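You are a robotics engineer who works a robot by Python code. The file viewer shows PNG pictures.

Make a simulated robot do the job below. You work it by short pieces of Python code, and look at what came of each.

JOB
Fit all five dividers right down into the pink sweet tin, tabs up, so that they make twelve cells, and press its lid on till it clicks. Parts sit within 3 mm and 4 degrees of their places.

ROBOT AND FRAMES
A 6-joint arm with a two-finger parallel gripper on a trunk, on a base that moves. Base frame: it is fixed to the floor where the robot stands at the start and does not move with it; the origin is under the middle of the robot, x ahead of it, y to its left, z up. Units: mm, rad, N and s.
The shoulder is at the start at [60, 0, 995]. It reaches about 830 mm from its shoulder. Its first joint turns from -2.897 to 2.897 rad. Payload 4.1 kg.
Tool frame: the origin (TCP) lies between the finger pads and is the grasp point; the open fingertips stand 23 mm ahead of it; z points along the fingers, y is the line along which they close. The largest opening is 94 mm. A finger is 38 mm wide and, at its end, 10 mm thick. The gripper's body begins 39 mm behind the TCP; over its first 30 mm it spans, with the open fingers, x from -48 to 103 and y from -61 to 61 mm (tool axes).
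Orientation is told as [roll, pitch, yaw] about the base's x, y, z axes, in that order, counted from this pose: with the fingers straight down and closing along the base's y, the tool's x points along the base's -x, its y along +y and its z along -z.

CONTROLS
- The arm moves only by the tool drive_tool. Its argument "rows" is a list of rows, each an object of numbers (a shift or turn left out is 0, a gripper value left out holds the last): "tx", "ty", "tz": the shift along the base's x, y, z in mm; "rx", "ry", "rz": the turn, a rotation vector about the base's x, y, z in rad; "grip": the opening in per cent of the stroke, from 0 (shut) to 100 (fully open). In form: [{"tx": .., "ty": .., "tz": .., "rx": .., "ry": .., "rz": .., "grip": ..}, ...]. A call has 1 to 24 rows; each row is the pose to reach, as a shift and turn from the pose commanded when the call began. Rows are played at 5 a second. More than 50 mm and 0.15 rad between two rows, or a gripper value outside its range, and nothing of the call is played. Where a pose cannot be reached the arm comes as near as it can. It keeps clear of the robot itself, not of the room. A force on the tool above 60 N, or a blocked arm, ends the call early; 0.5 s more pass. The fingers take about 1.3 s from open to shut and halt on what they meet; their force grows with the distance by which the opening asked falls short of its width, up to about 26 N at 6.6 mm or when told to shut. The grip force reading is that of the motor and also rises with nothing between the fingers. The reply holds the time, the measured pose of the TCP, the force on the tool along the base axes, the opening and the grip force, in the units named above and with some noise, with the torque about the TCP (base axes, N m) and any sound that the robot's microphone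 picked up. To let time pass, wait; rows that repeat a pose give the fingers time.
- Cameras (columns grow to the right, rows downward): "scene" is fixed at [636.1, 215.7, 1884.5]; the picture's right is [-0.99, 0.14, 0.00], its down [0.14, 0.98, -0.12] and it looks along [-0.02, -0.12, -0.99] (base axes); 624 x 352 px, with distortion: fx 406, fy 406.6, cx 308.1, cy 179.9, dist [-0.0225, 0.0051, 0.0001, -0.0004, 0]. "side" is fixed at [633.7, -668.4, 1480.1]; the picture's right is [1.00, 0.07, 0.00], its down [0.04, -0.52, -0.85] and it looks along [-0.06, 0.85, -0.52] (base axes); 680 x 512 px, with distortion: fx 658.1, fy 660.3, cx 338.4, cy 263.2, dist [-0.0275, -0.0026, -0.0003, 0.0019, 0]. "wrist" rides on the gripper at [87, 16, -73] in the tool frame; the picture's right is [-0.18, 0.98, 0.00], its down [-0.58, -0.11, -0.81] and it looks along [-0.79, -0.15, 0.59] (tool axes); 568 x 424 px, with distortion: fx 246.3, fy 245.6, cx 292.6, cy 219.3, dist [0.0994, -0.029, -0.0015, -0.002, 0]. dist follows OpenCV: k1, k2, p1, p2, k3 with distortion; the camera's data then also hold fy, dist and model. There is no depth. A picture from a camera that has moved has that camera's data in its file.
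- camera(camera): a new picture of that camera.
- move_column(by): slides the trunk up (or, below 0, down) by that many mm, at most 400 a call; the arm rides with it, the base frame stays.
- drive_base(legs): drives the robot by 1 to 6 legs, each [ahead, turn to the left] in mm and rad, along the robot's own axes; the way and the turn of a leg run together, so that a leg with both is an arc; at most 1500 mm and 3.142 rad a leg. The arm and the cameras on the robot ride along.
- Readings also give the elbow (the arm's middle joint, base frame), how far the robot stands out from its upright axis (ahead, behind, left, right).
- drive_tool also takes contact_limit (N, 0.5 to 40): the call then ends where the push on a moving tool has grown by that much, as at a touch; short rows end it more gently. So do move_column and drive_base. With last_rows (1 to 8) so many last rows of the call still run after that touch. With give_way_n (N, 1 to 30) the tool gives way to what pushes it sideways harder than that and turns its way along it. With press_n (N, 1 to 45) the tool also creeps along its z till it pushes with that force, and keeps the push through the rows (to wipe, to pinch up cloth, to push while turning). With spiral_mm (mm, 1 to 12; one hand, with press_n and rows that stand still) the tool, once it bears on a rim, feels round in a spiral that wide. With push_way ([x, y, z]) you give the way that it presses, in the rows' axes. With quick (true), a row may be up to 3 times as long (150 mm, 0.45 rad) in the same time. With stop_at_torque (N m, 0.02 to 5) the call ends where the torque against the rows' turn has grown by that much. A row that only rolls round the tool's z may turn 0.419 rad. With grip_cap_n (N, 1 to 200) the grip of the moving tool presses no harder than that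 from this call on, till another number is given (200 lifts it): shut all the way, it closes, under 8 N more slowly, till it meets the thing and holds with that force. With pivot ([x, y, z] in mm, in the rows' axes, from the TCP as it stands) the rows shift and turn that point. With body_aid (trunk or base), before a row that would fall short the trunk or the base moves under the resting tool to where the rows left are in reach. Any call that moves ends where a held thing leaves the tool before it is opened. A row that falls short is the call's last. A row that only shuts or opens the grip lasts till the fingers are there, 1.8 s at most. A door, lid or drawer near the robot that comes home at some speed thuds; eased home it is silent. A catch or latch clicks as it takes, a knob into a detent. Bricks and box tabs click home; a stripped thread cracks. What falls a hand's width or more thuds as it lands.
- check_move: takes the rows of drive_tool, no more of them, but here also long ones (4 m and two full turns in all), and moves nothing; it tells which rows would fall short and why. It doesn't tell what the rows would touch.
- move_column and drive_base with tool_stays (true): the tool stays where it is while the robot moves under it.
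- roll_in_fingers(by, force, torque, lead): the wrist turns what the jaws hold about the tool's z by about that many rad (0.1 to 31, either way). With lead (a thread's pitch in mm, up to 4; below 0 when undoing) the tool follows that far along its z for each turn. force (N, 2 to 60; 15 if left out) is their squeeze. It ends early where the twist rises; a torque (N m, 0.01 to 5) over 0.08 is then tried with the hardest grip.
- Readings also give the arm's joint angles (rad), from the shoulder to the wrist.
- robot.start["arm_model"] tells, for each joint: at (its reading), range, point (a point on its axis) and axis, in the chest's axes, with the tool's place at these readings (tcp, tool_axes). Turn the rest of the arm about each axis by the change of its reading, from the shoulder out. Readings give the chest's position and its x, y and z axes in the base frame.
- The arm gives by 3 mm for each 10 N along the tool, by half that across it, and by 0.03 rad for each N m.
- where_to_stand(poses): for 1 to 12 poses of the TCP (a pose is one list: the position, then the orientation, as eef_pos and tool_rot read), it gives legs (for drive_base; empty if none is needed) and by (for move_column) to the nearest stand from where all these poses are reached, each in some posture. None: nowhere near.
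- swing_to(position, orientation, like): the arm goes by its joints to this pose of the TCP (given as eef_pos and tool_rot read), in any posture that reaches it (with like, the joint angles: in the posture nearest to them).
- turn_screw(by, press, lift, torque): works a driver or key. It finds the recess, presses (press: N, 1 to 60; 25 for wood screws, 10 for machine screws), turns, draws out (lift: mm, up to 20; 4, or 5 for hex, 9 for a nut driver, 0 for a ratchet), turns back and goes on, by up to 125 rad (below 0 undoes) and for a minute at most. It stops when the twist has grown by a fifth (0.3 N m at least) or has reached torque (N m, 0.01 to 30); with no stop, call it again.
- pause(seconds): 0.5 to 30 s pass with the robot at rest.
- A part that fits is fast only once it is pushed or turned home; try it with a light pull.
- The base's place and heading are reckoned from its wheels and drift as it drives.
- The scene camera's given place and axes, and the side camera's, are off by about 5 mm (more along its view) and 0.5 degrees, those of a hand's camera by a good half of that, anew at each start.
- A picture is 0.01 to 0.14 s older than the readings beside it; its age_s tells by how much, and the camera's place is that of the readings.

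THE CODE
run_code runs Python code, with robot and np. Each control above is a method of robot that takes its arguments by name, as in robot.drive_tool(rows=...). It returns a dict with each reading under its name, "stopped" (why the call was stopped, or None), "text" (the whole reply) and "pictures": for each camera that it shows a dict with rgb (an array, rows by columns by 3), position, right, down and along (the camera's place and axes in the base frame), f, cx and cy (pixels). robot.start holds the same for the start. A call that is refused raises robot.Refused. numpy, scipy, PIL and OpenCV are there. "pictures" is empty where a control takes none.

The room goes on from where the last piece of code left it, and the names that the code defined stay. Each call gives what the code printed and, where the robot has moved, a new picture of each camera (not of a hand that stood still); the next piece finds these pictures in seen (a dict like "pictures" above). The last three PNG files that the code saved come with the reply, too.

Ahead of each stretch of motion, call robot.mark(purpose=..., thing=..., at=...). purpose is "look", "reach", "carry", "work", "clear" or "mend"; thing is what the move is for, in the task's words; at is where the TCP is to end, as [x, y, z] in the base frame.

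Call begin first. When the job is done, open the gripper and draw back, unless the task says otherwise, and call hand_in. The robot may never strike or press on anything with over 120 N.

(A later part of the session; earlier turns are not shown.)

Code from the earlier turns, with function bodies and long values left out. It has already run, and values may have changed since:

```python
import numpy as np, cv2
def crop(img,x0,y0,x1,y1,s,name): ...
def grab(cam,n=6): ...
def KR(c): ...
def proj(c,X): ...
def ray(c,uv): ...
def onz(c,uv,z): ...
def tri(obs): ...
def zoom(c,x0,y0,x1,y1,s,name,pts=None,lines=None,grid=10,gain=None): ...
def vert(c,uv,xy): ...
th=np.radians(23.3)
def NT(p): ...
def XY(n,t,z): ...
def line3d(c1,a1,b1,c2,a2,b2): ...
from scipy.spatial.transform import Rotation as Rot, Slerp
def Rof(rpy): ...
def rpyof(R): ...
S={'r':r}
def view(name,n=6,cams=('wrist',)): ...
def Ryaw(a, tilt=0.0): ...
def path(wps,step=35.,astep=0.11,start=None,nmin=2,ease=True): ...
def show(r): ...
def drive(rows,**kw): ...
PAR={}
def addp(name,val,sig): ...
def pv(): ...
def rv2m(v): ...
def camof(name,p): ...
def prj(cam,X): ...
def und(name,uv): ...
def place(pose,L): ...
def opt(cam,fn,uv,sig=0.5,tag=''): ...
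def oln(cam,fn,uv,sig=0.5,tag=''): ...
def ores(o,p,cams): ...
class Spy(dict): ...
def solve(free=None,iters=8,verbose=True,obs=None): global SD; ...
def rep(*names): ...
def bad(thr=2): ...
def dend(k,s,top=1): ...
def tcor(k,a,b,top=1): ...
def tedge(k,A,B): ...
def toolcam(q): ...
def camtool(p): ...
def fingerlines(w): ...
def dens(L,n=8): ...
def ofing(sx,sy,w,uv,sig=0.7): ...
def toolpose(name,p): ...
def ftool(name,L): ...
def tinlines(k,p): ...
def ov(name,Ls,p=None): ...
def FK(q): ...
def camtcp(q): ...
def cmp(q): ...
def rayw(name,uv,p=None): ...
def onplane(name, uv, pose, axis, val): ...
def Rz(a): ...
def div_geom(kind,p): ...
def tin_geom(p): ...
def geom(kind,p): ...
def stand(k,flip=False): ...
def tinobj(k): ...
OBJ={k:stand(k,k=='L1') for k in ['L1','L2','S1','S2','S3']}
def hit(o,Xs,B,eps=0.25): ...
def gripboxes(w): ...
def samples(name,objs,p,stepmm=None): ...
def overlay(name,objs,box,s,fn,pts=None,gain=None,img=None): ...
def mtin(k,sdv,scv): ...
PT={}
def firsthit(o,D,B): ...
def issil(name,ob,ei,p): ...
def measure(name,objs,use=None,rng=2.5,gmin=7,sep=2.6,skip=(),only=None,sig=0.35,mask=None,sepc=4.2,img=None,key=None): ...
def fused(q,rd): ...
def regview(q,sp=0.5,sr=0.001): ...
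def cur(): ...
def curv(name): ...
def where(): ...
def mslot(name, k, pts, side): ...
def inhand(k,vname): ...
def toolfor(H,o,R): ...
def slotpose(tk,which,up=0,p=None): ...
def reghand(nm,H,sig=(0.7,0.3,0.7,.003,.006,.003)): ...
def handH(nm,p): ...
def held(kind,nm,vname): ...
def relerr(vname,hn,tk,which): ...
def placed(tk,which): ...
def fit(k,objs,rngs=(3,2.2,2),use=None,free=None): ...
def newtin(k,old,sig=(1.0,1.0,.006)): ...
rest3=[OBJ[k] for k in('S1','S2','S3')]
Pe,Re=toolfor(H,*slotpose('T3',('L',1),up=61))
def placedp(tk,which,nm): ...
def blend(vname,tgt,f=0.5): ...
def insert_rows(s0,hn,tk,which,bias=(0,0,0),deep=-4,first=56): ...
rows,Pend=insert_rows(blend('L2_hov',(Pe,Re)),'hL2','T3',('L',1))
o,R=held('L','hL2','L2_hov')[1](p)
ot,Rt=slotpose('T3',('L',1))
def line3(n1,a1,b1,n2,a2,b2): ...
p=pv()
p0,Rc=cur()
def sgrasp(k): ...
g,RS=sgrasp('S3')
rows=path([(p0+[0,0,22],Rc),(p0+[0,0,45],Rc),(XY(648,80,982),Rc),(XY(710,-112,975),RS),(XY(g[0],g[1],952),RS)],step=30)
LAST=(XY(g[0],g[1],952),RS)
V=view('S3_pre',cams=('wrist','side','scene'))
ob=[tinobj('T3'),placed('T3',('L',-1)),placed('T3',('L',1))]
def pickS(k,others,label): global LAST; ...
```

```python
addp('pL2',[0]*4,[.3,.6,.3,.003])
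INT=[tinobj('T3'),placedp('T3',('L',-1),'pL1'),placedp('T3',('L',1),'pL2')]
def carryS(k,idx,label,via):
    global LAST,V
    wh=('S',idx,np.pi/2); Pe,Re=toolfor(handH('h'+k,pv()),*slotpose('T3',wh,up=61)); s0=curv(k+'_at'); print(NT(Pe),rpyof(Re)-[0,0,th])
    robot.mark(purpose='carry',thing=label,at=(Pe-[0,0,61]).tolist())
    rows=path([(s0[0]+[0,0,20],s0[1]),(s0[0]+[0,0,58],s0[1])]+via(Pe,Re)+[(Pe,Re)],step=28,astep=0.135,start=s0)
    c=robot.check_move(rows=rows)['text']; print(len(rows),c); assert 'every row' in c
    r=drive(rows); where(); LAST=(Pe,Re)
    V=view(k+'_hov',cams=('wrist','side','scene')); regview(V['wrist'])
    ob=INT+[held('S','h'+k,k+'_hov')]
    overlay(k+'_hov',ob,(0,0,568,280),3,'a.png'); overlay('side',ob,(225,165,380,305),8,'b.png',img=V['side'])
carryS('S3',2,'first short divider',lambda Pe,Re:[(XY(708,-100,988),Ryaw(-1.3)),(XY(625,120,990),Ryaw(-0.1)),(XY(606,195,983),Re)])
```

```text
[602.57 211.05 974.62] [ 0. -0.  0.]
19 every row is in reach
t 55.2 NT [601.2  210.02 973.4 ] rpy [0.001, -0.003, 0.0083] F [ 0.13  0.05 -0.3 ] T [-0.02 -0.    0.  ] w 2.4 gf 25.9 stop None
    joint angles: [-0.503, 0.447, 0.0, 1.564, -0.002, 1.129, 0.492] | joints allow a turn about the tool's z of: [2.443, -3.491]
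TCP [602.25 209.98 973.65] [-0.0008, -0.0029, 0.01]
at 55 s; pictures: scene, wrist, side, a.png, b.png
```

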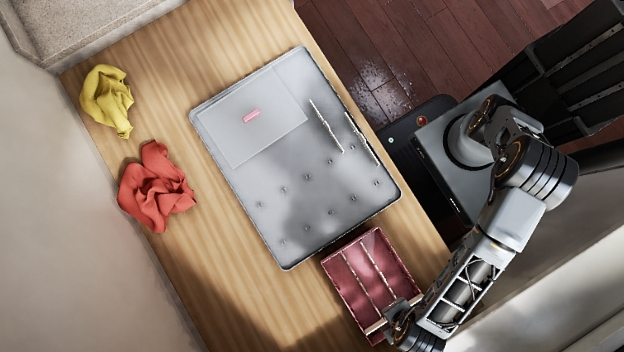

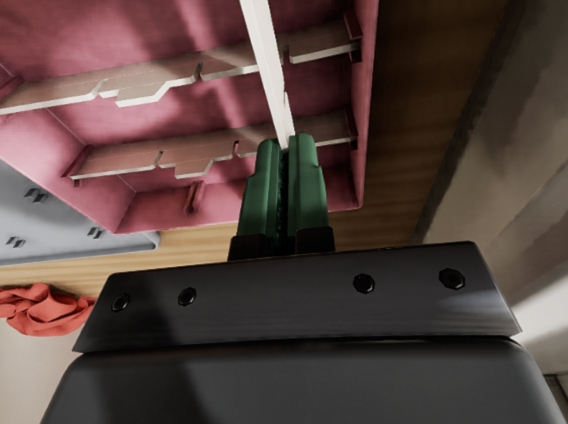

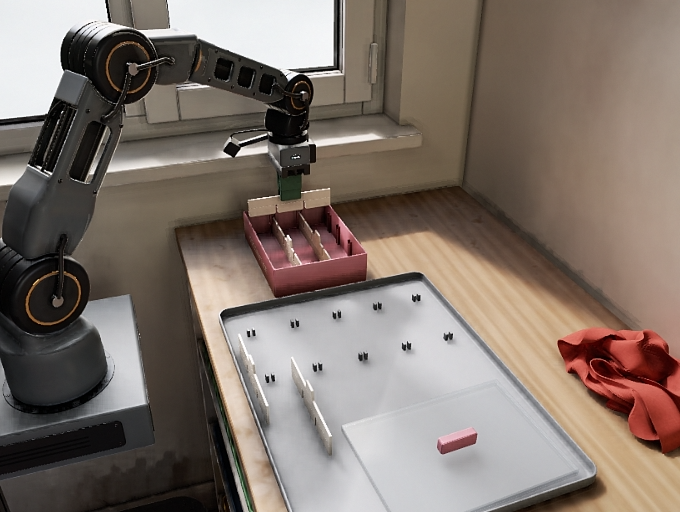

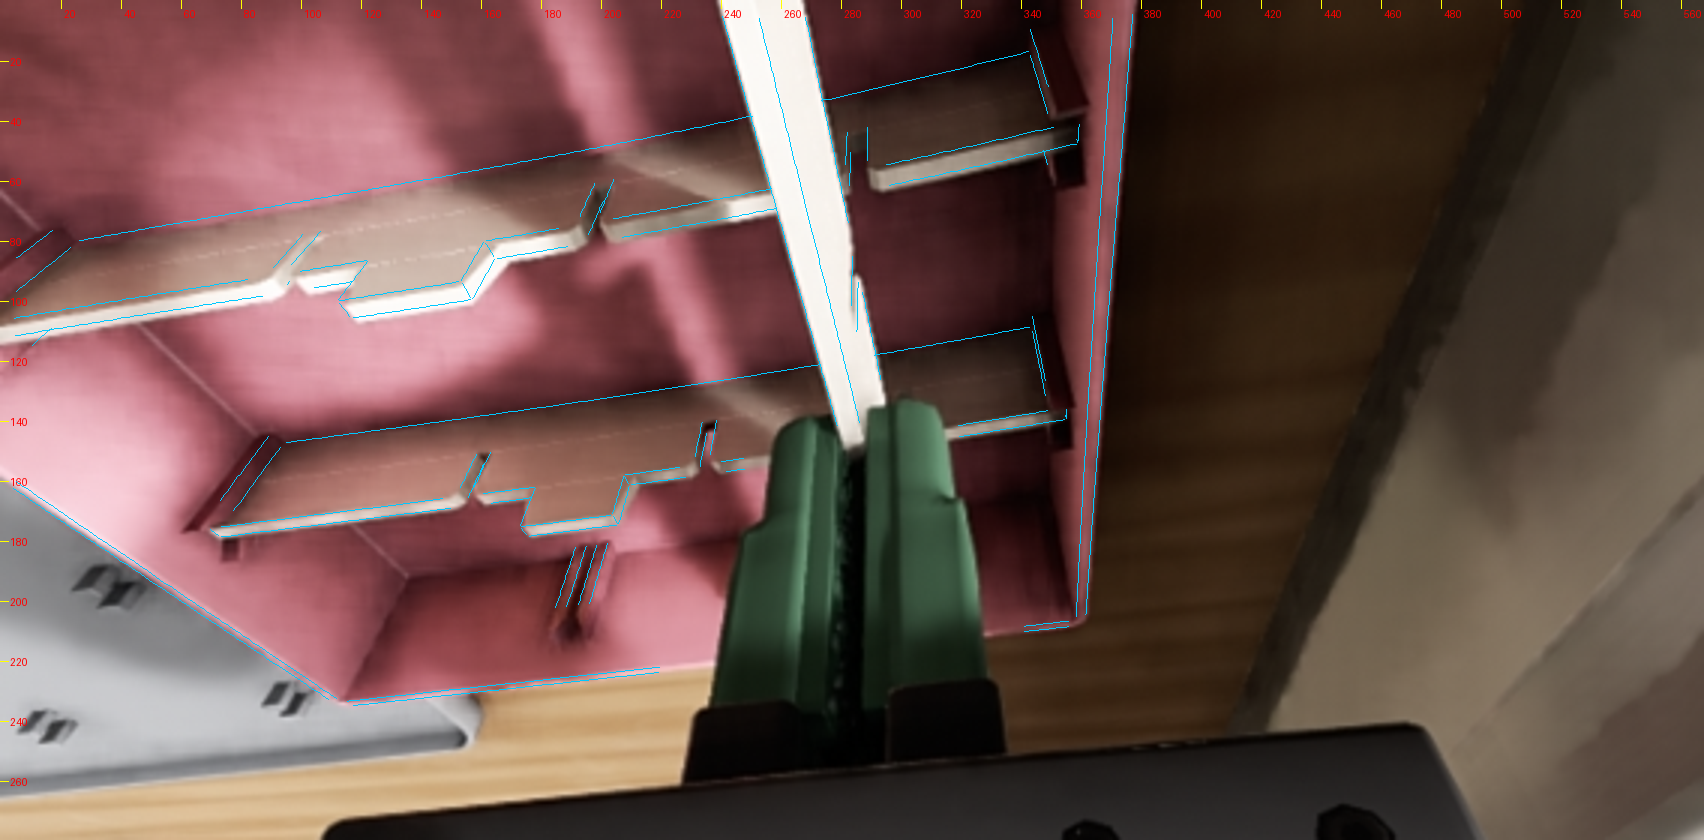

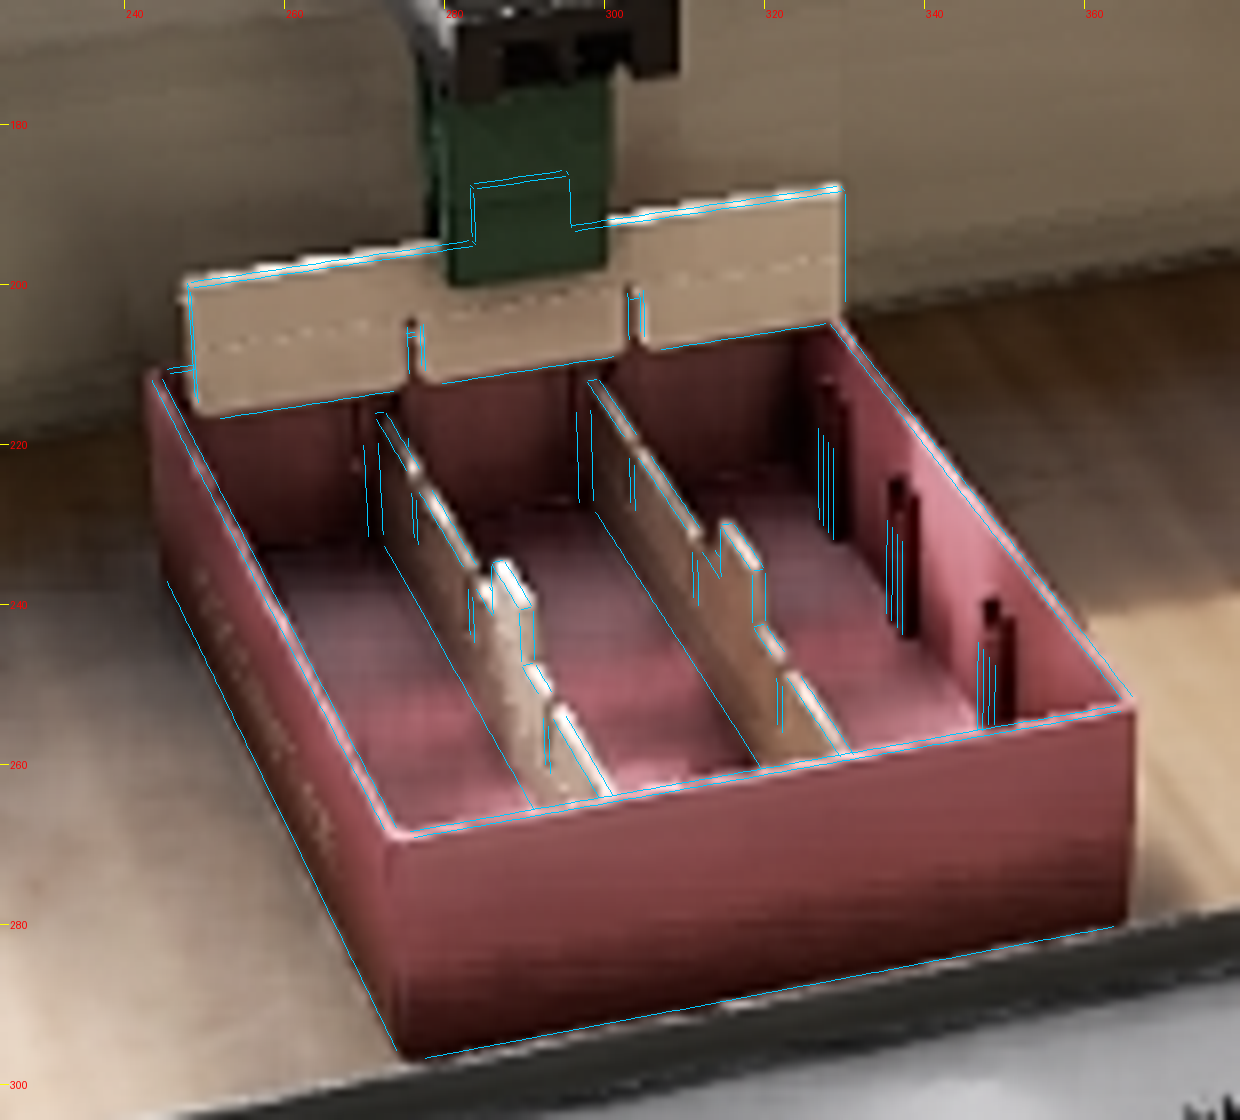

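```python
def refineS(k,idx):
    vn=k+'_hov'; ob=INT+[held('S','h'+k,vn)]
    fit(vn,ob,rngs=(3,2.2,2)); relerr(vn,'h'+k,'T3',('S',idx,np.pi/2))
    cam=camof('side',pv()); c=prj(cam,toolpose(vn,pv())[0])[0]
    for i in range(2):
        PT['s']=measure('side',[ob[-1]],rng=1.5,img=V['side'],key=vn,only=('bot','end'),mask=lambda uv:True,sig=0.3,sep=1.5,sepc=1.5); solve(verbose=False)
    rep('T3','pL1','pL2','h'+k,'tw'); relerr(vn,'h'+k,'T3',('S',idx,np.pi/2))
    overlay(vn,ob,(0,0,420,250),4,'a.png',PT[vn]); overlay('side',ob,(225,165,380,305),8,'b.png',PT['s'],img=V['side'])
refineS('S3',2)
```

```text
rms 0.51 5372 it 4
S3_hov 626 view corr [-0.09, -0.3105, 0.3489, -0.0004, 0.0001, -0.0]
offset in slot axes (across, along, up) [-1.56  0.53 59.72] turn [0.0004, 0.0001, 0.0065]
T3 [604.1699, 139.3547, 0.0035] +- [0.2416, 0.2484, 0.001]
pL1 [0.204, 1.113, 0.2093, 0.0016] +- [0.0806, 0.1406, 0.2428, 0.0009]
pL2 [-0.0429, -1.3028, -0.2039, 0.0003] +- [0.2005, 0.2475, 0.2474, 0.0014]
hS3 [0.3424, 0.0706, -0.1116, -0.0009, 0.0021, 0.0001] +- [0.3357, 0.1275, 0.3381, 0.002, 0.003, 0.002]
tw [2.4888, 2.5606] +- [0.0509, 0.366]
offset in slot axes (across, along, up) [-1.52  0.97 59.86] turn [0.0023, 0.0003, 0.0065]
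at 55 s; pictures: a.png, b.png
```

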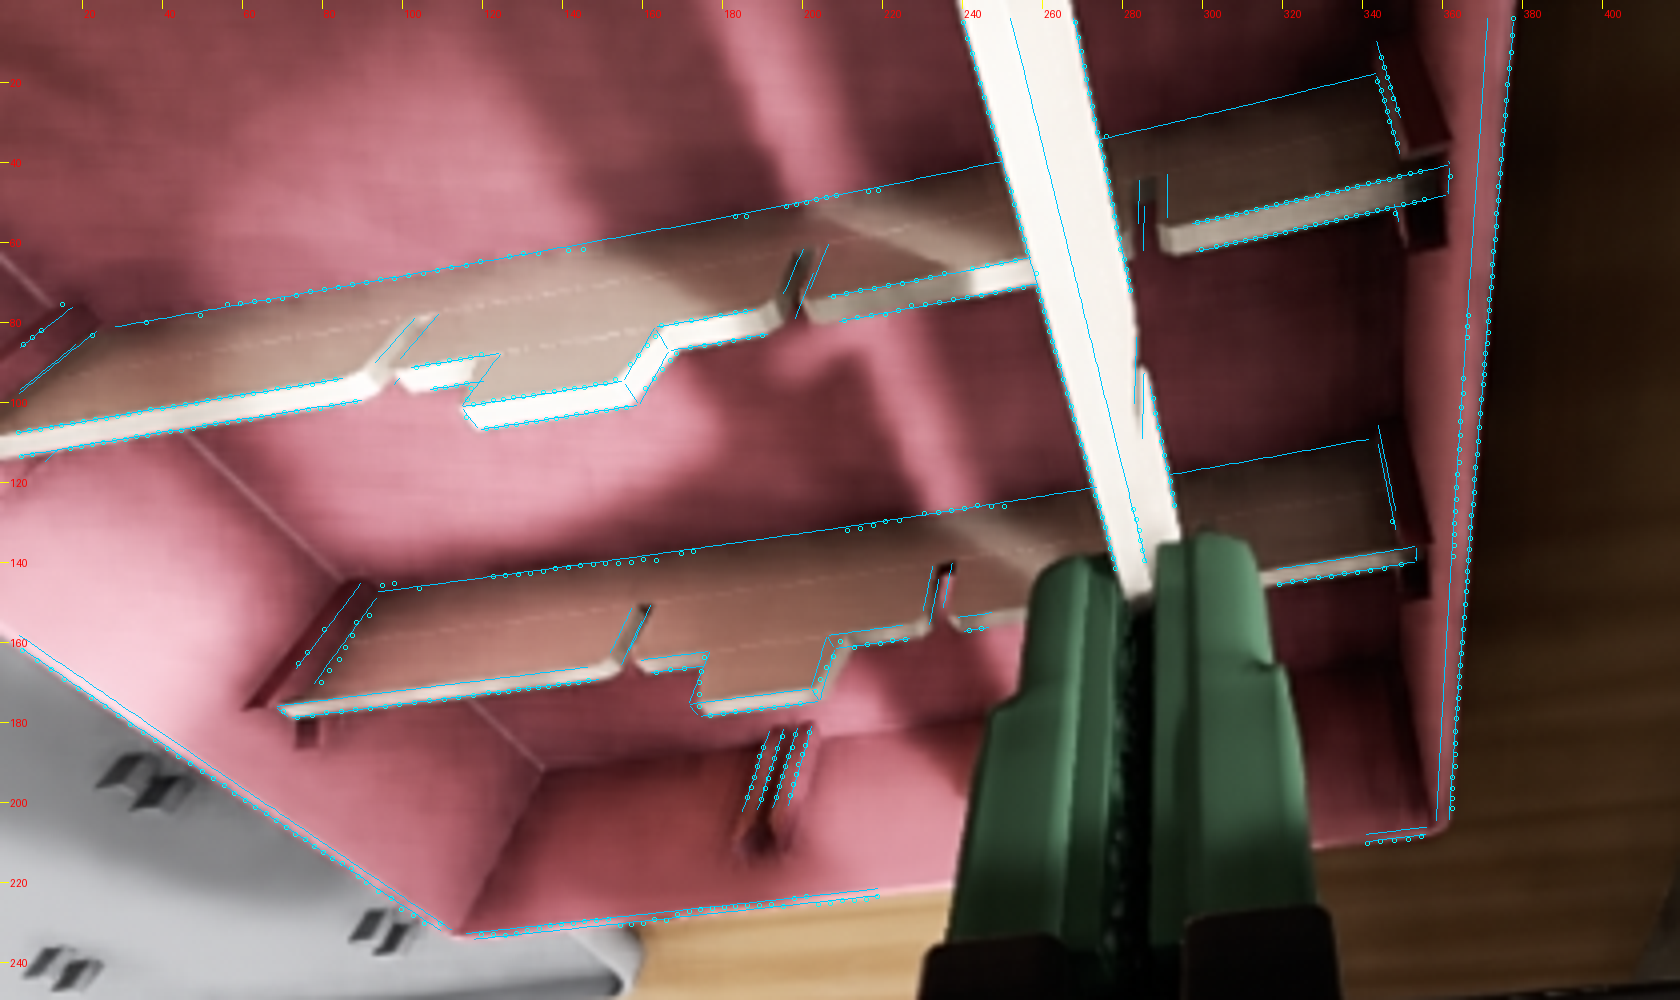

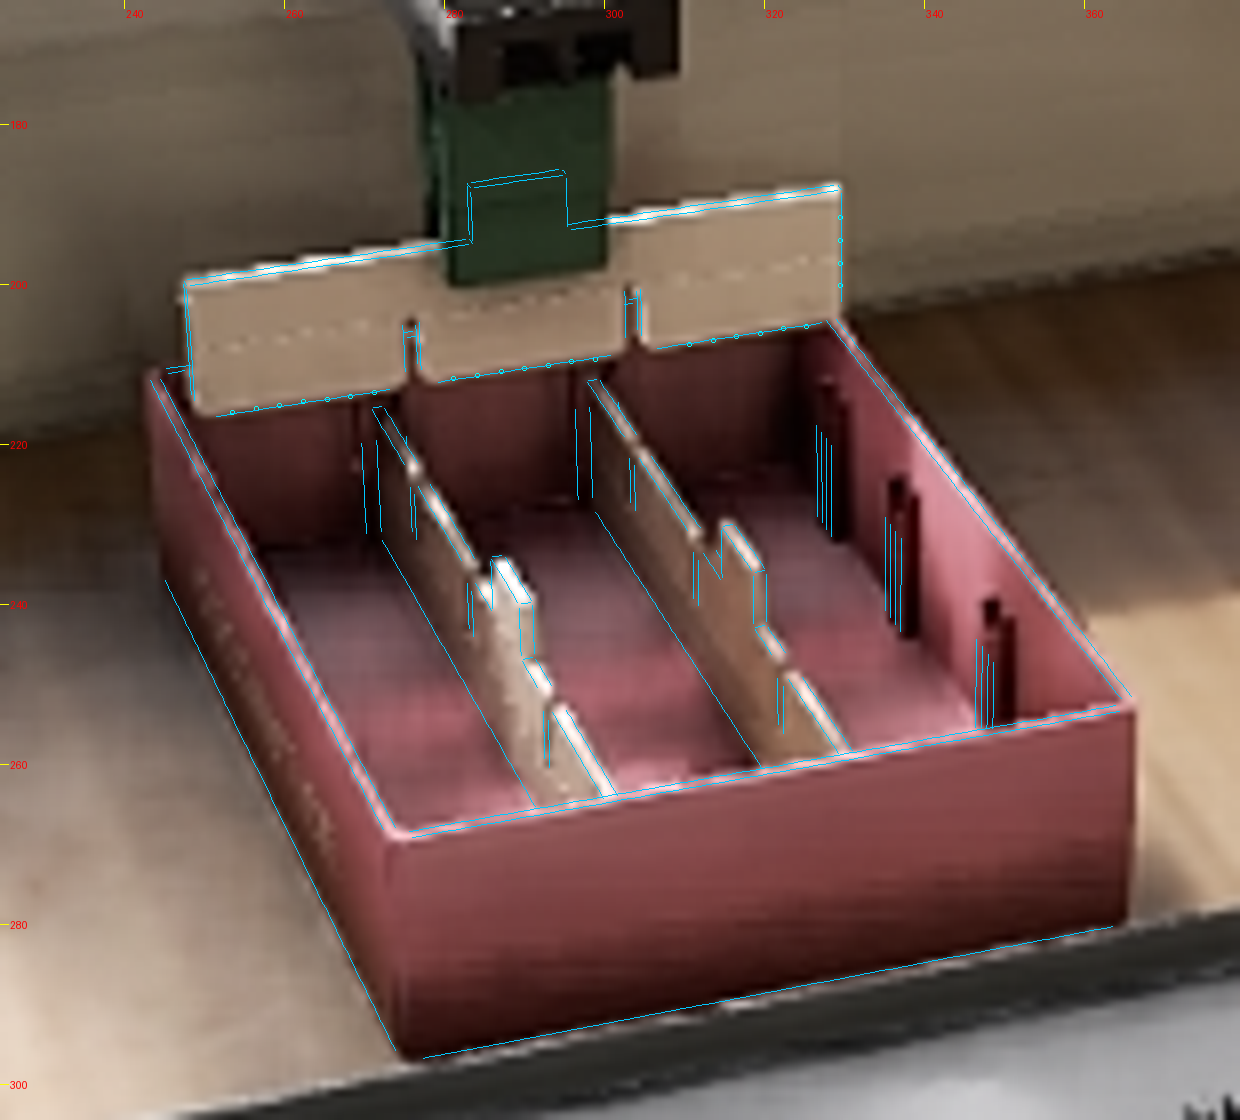

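```python
def insertS(k,idx,f=0.35):
    global V
    wh=('S',idx,np.pi/2)
    rows,Pend=insert_rows(blend(k+'_hov',LAST,f),'h'+k,'T3',wh)
    print({a:round(b,4) for a,b in rows[0].items()},NT(Pend))
    r=drive(rows,contact_limit=8); where()
    V=view(k+'_in',cams=('wrist','side','scene')); regview(V['wrist']); relerr(k+'_in','h'+k,'T3',wh)
    ob=INT+[held('S','h'+k,k+'_in')]
    overlay(k+'_in',ob,(0,0,568,280),3,'a.png'); overlay('side',ob,(225,165,380,305),8,'b.png',img=V['side'])
insertS('S3',2)
```

```text
{'tx': 0.215, 'ty': 1.2137, 'tz': -4.0707, 'rx': 0.0007, 'ry': -0.0021, 'rz': -0.0044} [602.92 211.17 910.17]
t 58.6 NT [601.95 211.01 913.9 ] rpy [0.0, 0.0, 0.0023] F [-0.03  0.45  0.6 ] T [ 0.02 -0.04 -0.01] w 2.4 gf 26.1 stop stopped in row 13: the force on the tool changed by as much as was asked; the commanded pose now lies on the row's line, as far along as the tool got
    joint angles: [-0.503, 0.527, 0.0, 1.628, -0.002, 0.984, 0.499] | joints allow a turn about the tool's z of: [2.443, -3.491] | stopped in row 13: the force on the tool changed by as much as was asked; the commanded pose now lies on the row's line, as far along as the tool got
TCP [603.28 210.62 913.94] [-0.0006, -0.002, 0.003]
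offset in slot axes (across, along, up) [-0.53 -0.21 -0.23] turn [0.003, -0.0003, -0.0006]
at 59 s; pictures: scene, wrist, side, a.png, b.png
```

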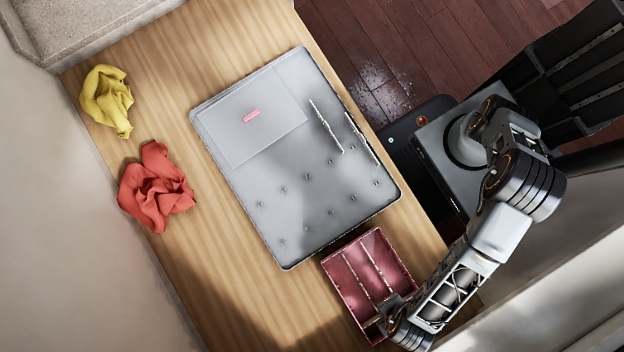

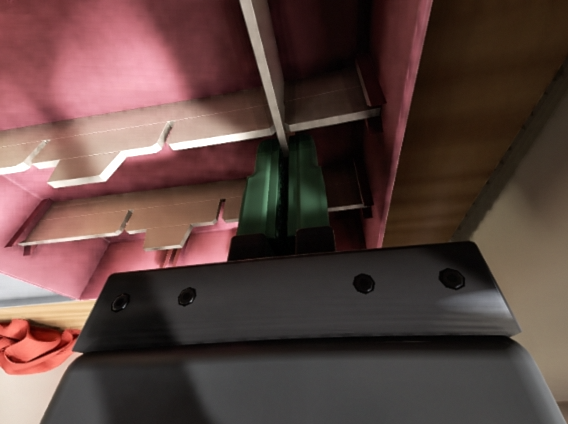

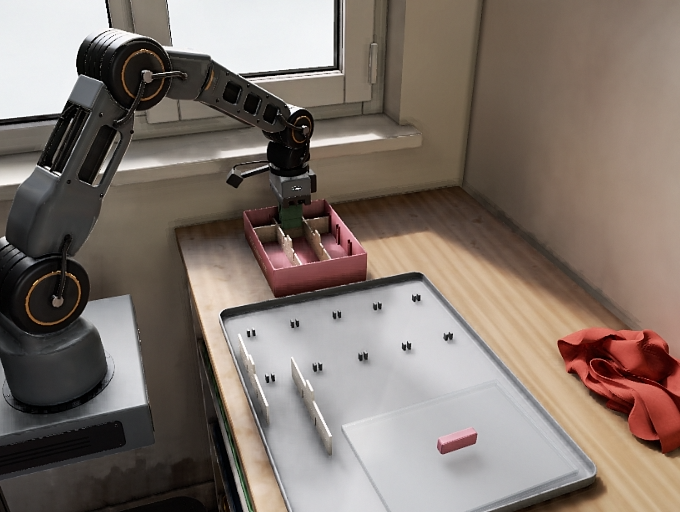

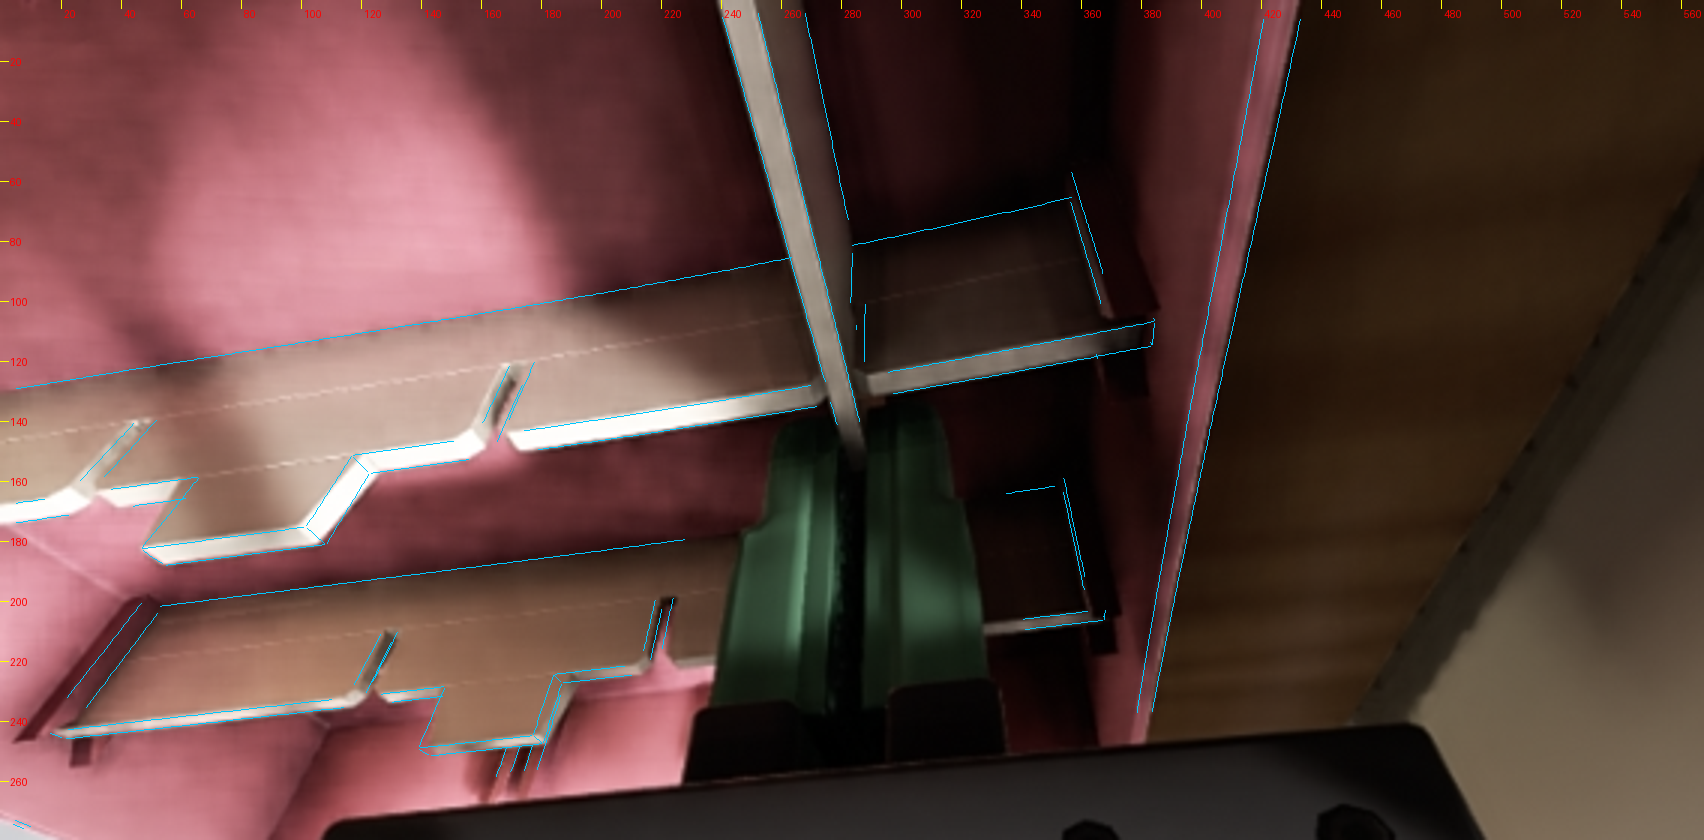

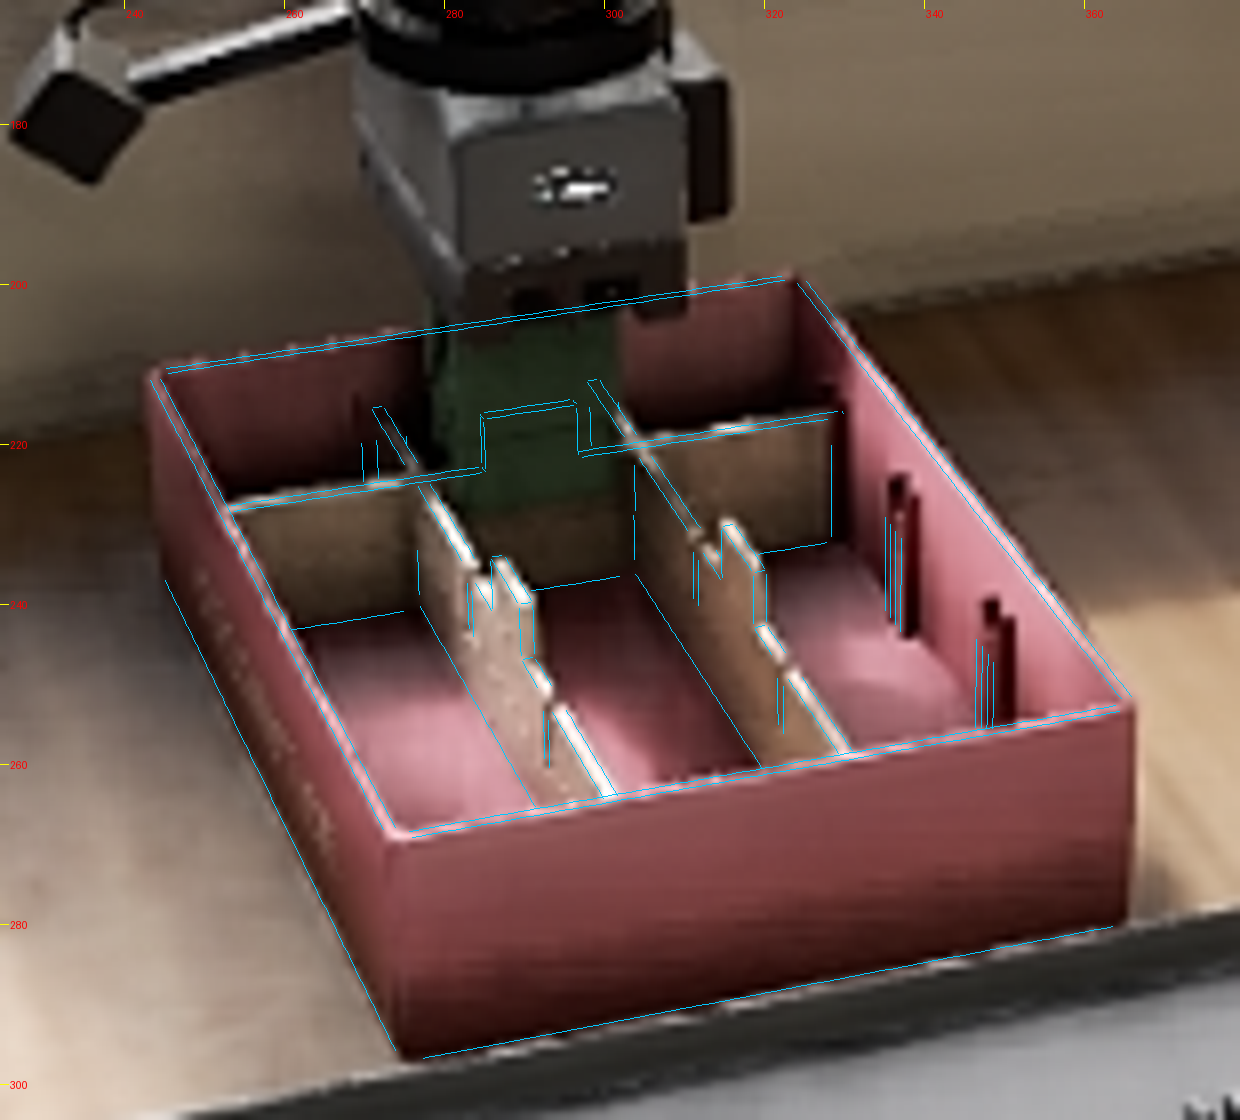

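```python
def nextS(k,done_label,label,via):
    global LAST,V
    p0,Rc=cur()
    robot.mark(purpose='clear',thing=done_label,at=(p0+[0,0,50]).tolist())
    drive([{'grip':15}])
    g,RS=sgrasp(k)
    robot.mark(purpose='reach',thing=label,at=XY(*g).tolist())
    rows=path([(p0+[0,0,22],Rc),(p0+[0,0,45],Rc)]+via(g,RS,Rc)+[(XY(g[0],g[1],952),RS)],step=36,astep=0.135)
    c=robot.check_move(rows=rows)['text']; print(len(rows),c); assert 'every row' in c
    drive(rows); where(); LAST=(XY(g[0],g[1],952),RS)
    V=view(k+'_pre',cams=('wrist','side','scene')); regview(V['wrist'])
nextS('S2','first short divider','second short divider',lambda g,RS,Rc:[(XY(592,160,980),Rc),(XY(505,-215,980),RS)])
rest2=[OBJ['S1'],OBJ['S2']]
addp('pS3',[0]*4,[.3,.6,.3,.003]); INT.append(placedp('T3',('S',2,np.pi/2),'pS3'))
overlay('S2_pre',rest2,(0,0,568,280),3,'a.png')
overlay('side',INT,(225,175,380,305),8,'b.png',img=V['side'])
overlay('scene',INT,(310,215,445,352),8,'c.png',img=V['scene'])
```

```text
t 59.4 NT [601.9  211.14 913.7 ] rpy [0.0, 0.0, 0.0023] F [-0.12 -0.28 -0.1 ] T [ 0.03 -0.   -0.01] w 14.2 gf 0.0 stop None
    mean force: [0.12, 0.38, 0.48] | joint angles: [-0.503, 0.527, 0.0, 1.628, -0.002, 0.984, 0.501] | joints allow a turn about the tool's z of: [2.443, -3.491]
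18 every row is in reach
t 63.4 NT [ 496.2  -255.51  950.4 ] rpy [-0.001, 0.002, -1.5497] F [-0.97  0.53 -1.  ] T [ 0.02 -0.01 -0.03] w 14.2 gf 0.0 stop None
    joint angles: [0.621, 0.208, 0.0, 1.977, 0.0, 0.958, 0.929] | joints allow a turn about the tool's z of: [2.094, -3.84]
TCP [ 496.04 -255.36  951.09] [-0.0014, 0.0011, -1.5511]
at 63 s; pictures: scene, wrist, side, a.png, b.png, c.png
```

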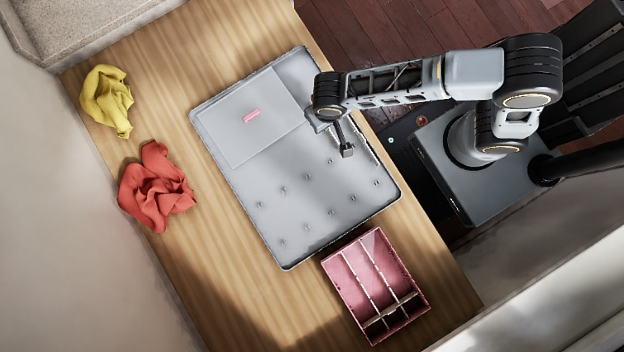

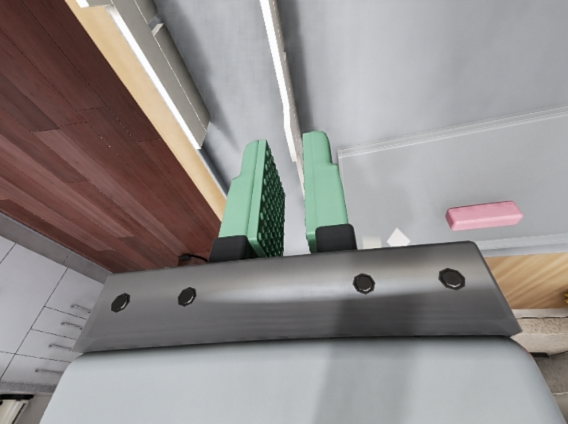

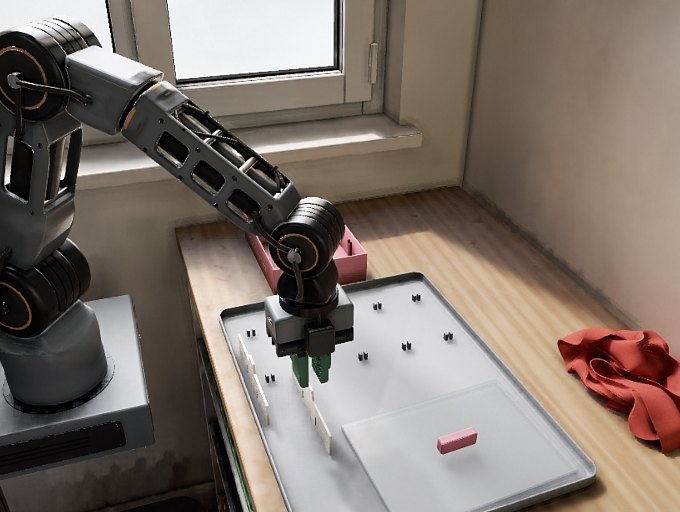

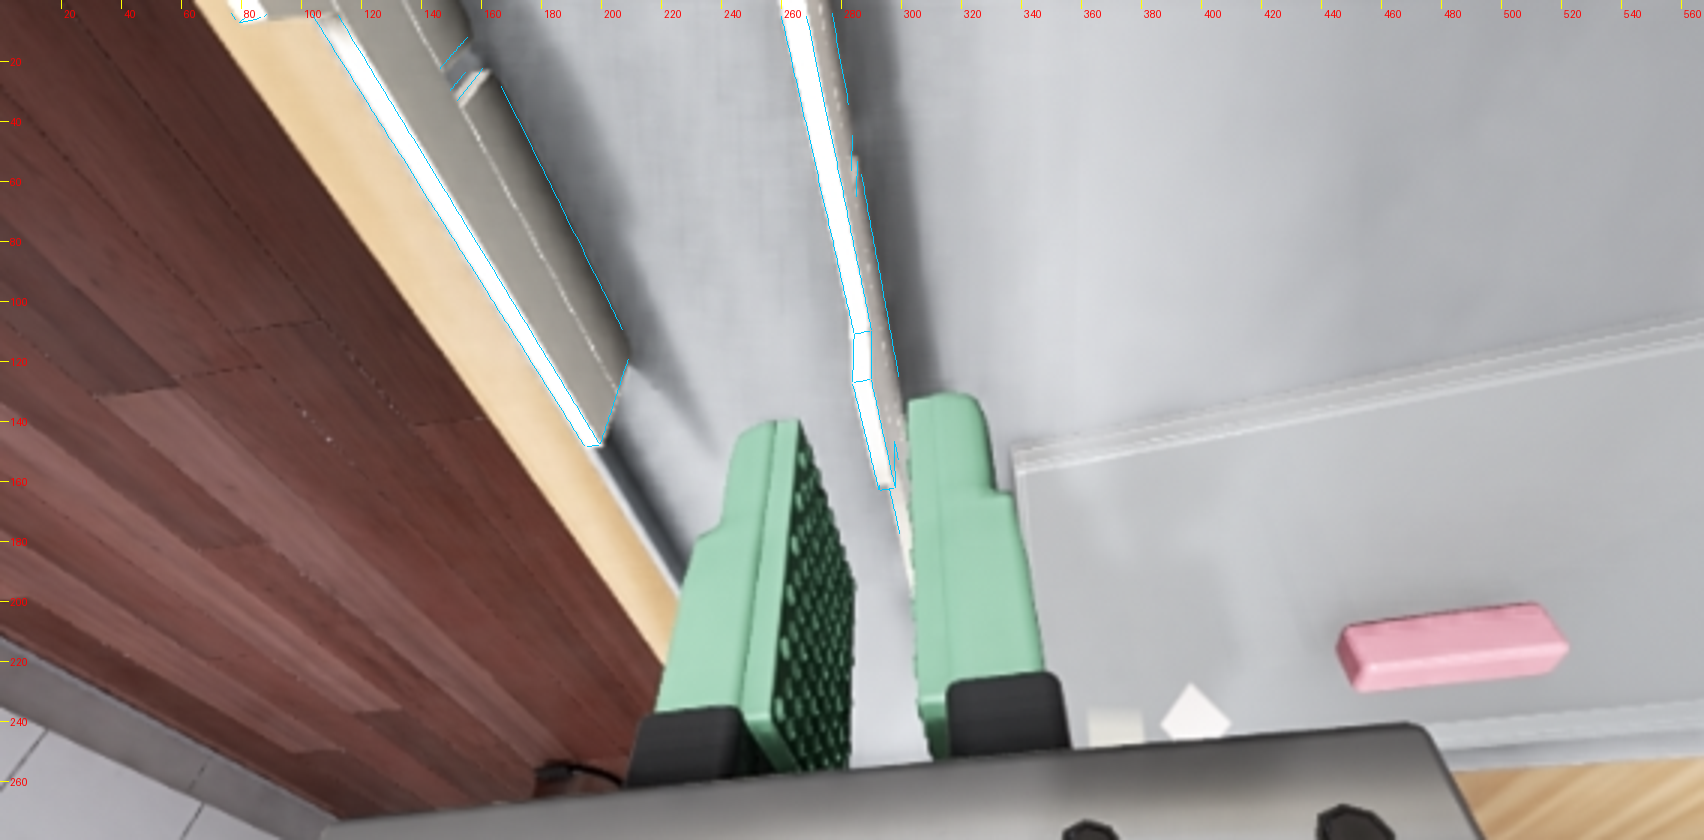

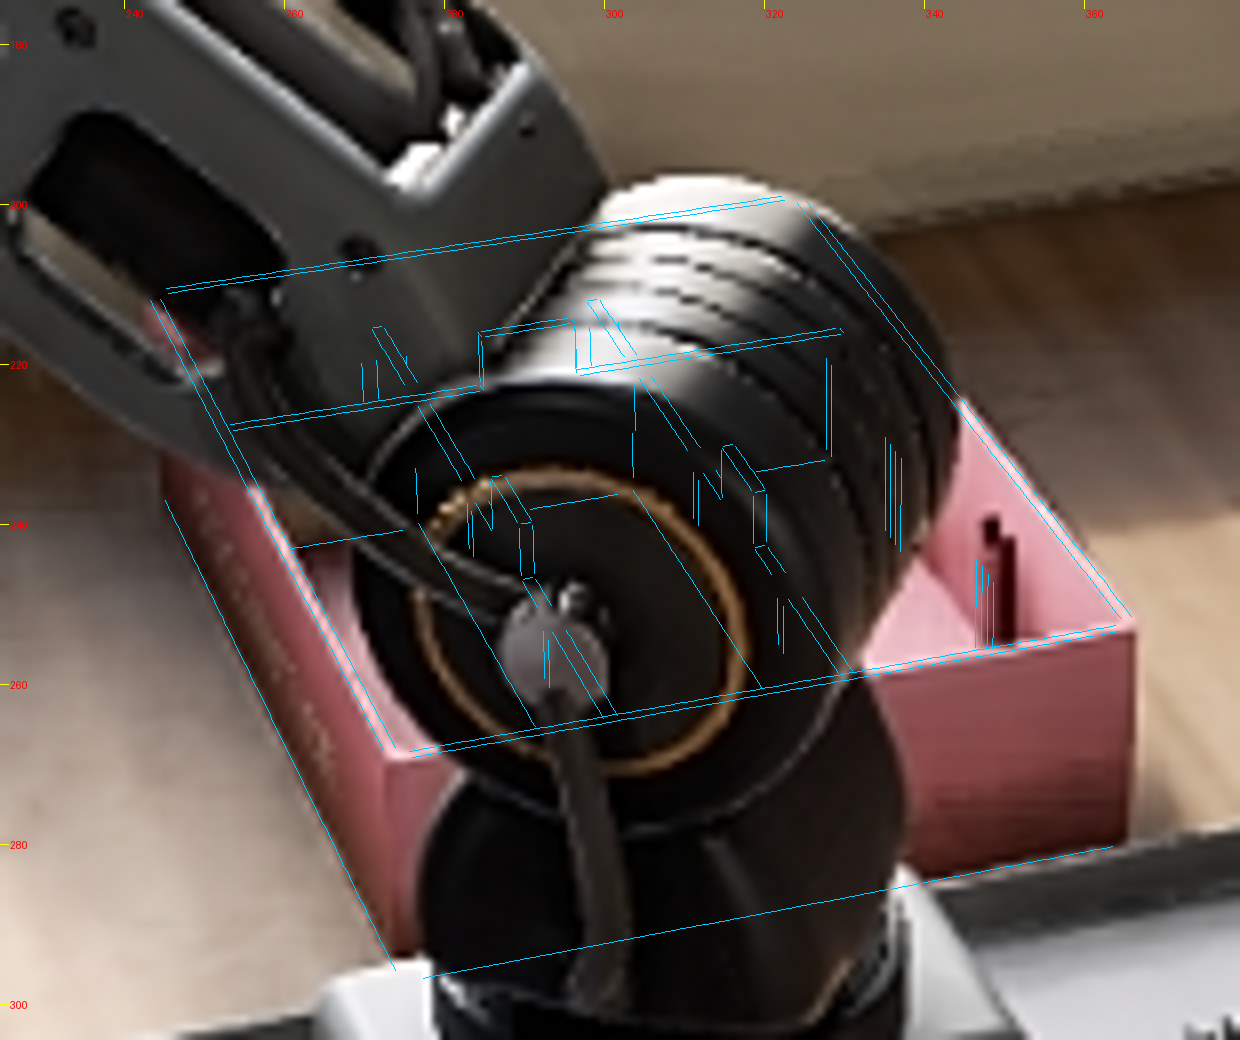

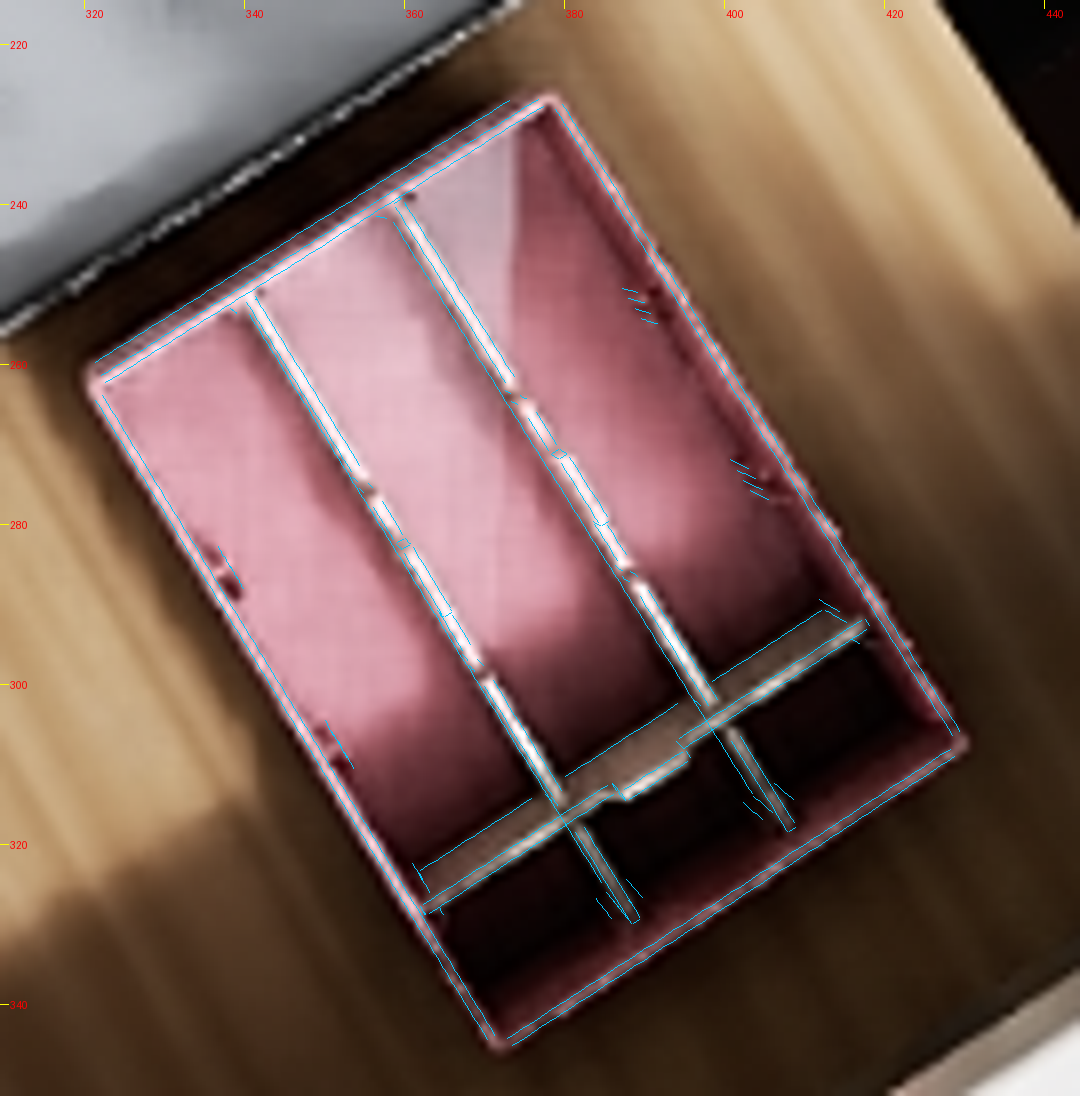

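```python
H=pickS('S2',rest2,'second short divider')
assert 1.5<S['r']['gripper_width']<3.5
carryS('S2',1,'second short divider',lambda Pe,Re:[(XY(507,-212,988),Ryaw(-1.35)),(XY(585,90,990),Ryaw(-0.12)),(XY(601,147,983),Re)])
refineS('S2',1)
```

```text
rms 0.51 5660 it 4
S2_pre 264 view corr [-0.0285, 0.2154, 0.8683, 0.0002, -0.0018, 0.0]
offset [ 0.56 -0.72 37.86]
t 64.9 NT [ 495.36 -254.17  913.9 ] rpy [-0.001, 0.001, -1.5497] F [0.04 0.85 0.3 ] T [-0.03 -0.01  0.02] w 14.2 gf 0.1 stop None
    joint angles: [0.618, 0.271, 0.0, 2.023, -0.002, 0.848, 0.932] | joints allow a turn about the tool's z of: [2.094, -3.84]
TCP [ 495.99 -253.68  913.65] [-0.0012, -0.0, -1.5496]
rms 0.53 6030 it 4
S2_at 370 view corr [0.0975, -0.0549, 0.3275, 0.0004, -0.0016, 0.0001]
offset [ 0.72  0.68 -0.11]
t 65.6 NT [ 494.2 -254.1  913.4] rpy [-0.001, 0.001, -1.5497] F [-0.53 -0.21  0.6 ] T [ 0.01 -0.03  0.02] w 2.4 gf 26.6 stop None
    mean force: [-0.06, 0.17, 0.15] | joint angles: [0.618, 0.271, 0.0, 2.021, -0.002, 0.85, 0.932] | joints allow a turn about the tool's z of: [2.094, -3.84]
in hand [-0.68 -0.76 49.89] [-0.  0. -0.] lean [0.0003, 0.0, -1.0]
[603.34 161.27 975.18] [-0.  0.  0.]
20 every row is in reach
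t 70.0 NT [601.01 161.55 975.4 ] rpy [-0.002, 0.001, -0.0057] F [1.56 0.85 0.4 ] T [-0.   -0.01 -0.02] w 2.5 gf 25.7 stop None
    joint angles: [-0.41, 0.38, 0.0, 1.655, -0.002, 1.108, 0.412] | joints allow a turn about the tool's z of: [2.443, -3.316]
TCP [602.14 160.98 975.39] [-0.0019, 0.0008, -0.004]
rms 0.53 6827 it 2
S2_hov 797 view corr [-0.0401, 0.3616, -0.0245, -0.002, 0.0003, 0.0014]
offset in slot axes (across, along, up) [ 0.07  1.31 60.62] turn [0.0005, 0.0039, -0.0058]
T3 [604.1236, 139.3901, 0.0035] +- [0.2158, 0.2215, 0.0009]
pL1 [0.2495, 1.1229, 0.1639, 0.0013] +- [0.0598, 0.1093, 0.2157, 0.0006]
pL2 [-0.1695, -0.7348, -0.1372, -0.0007] +- [0.1463, 0.1513, 0.2217, 0.001]
hS2 [0.3208, 0.0926, 0.0189, 0.0001, -0.0028, -0.001] +- [0.3068, 0.1212, 0.2795, 0.0021, 0.003, 0.0019]
tw [2.4205, 2.8746] +- [0.0479, 0.3295]
offset in slot axes (across, along, up) [ 0.11  1.67 60.74] turn [-0.0021, 0.0041, -0.005]
at 70 s; pictures: scene, wrist, side, a.png, b.png
```

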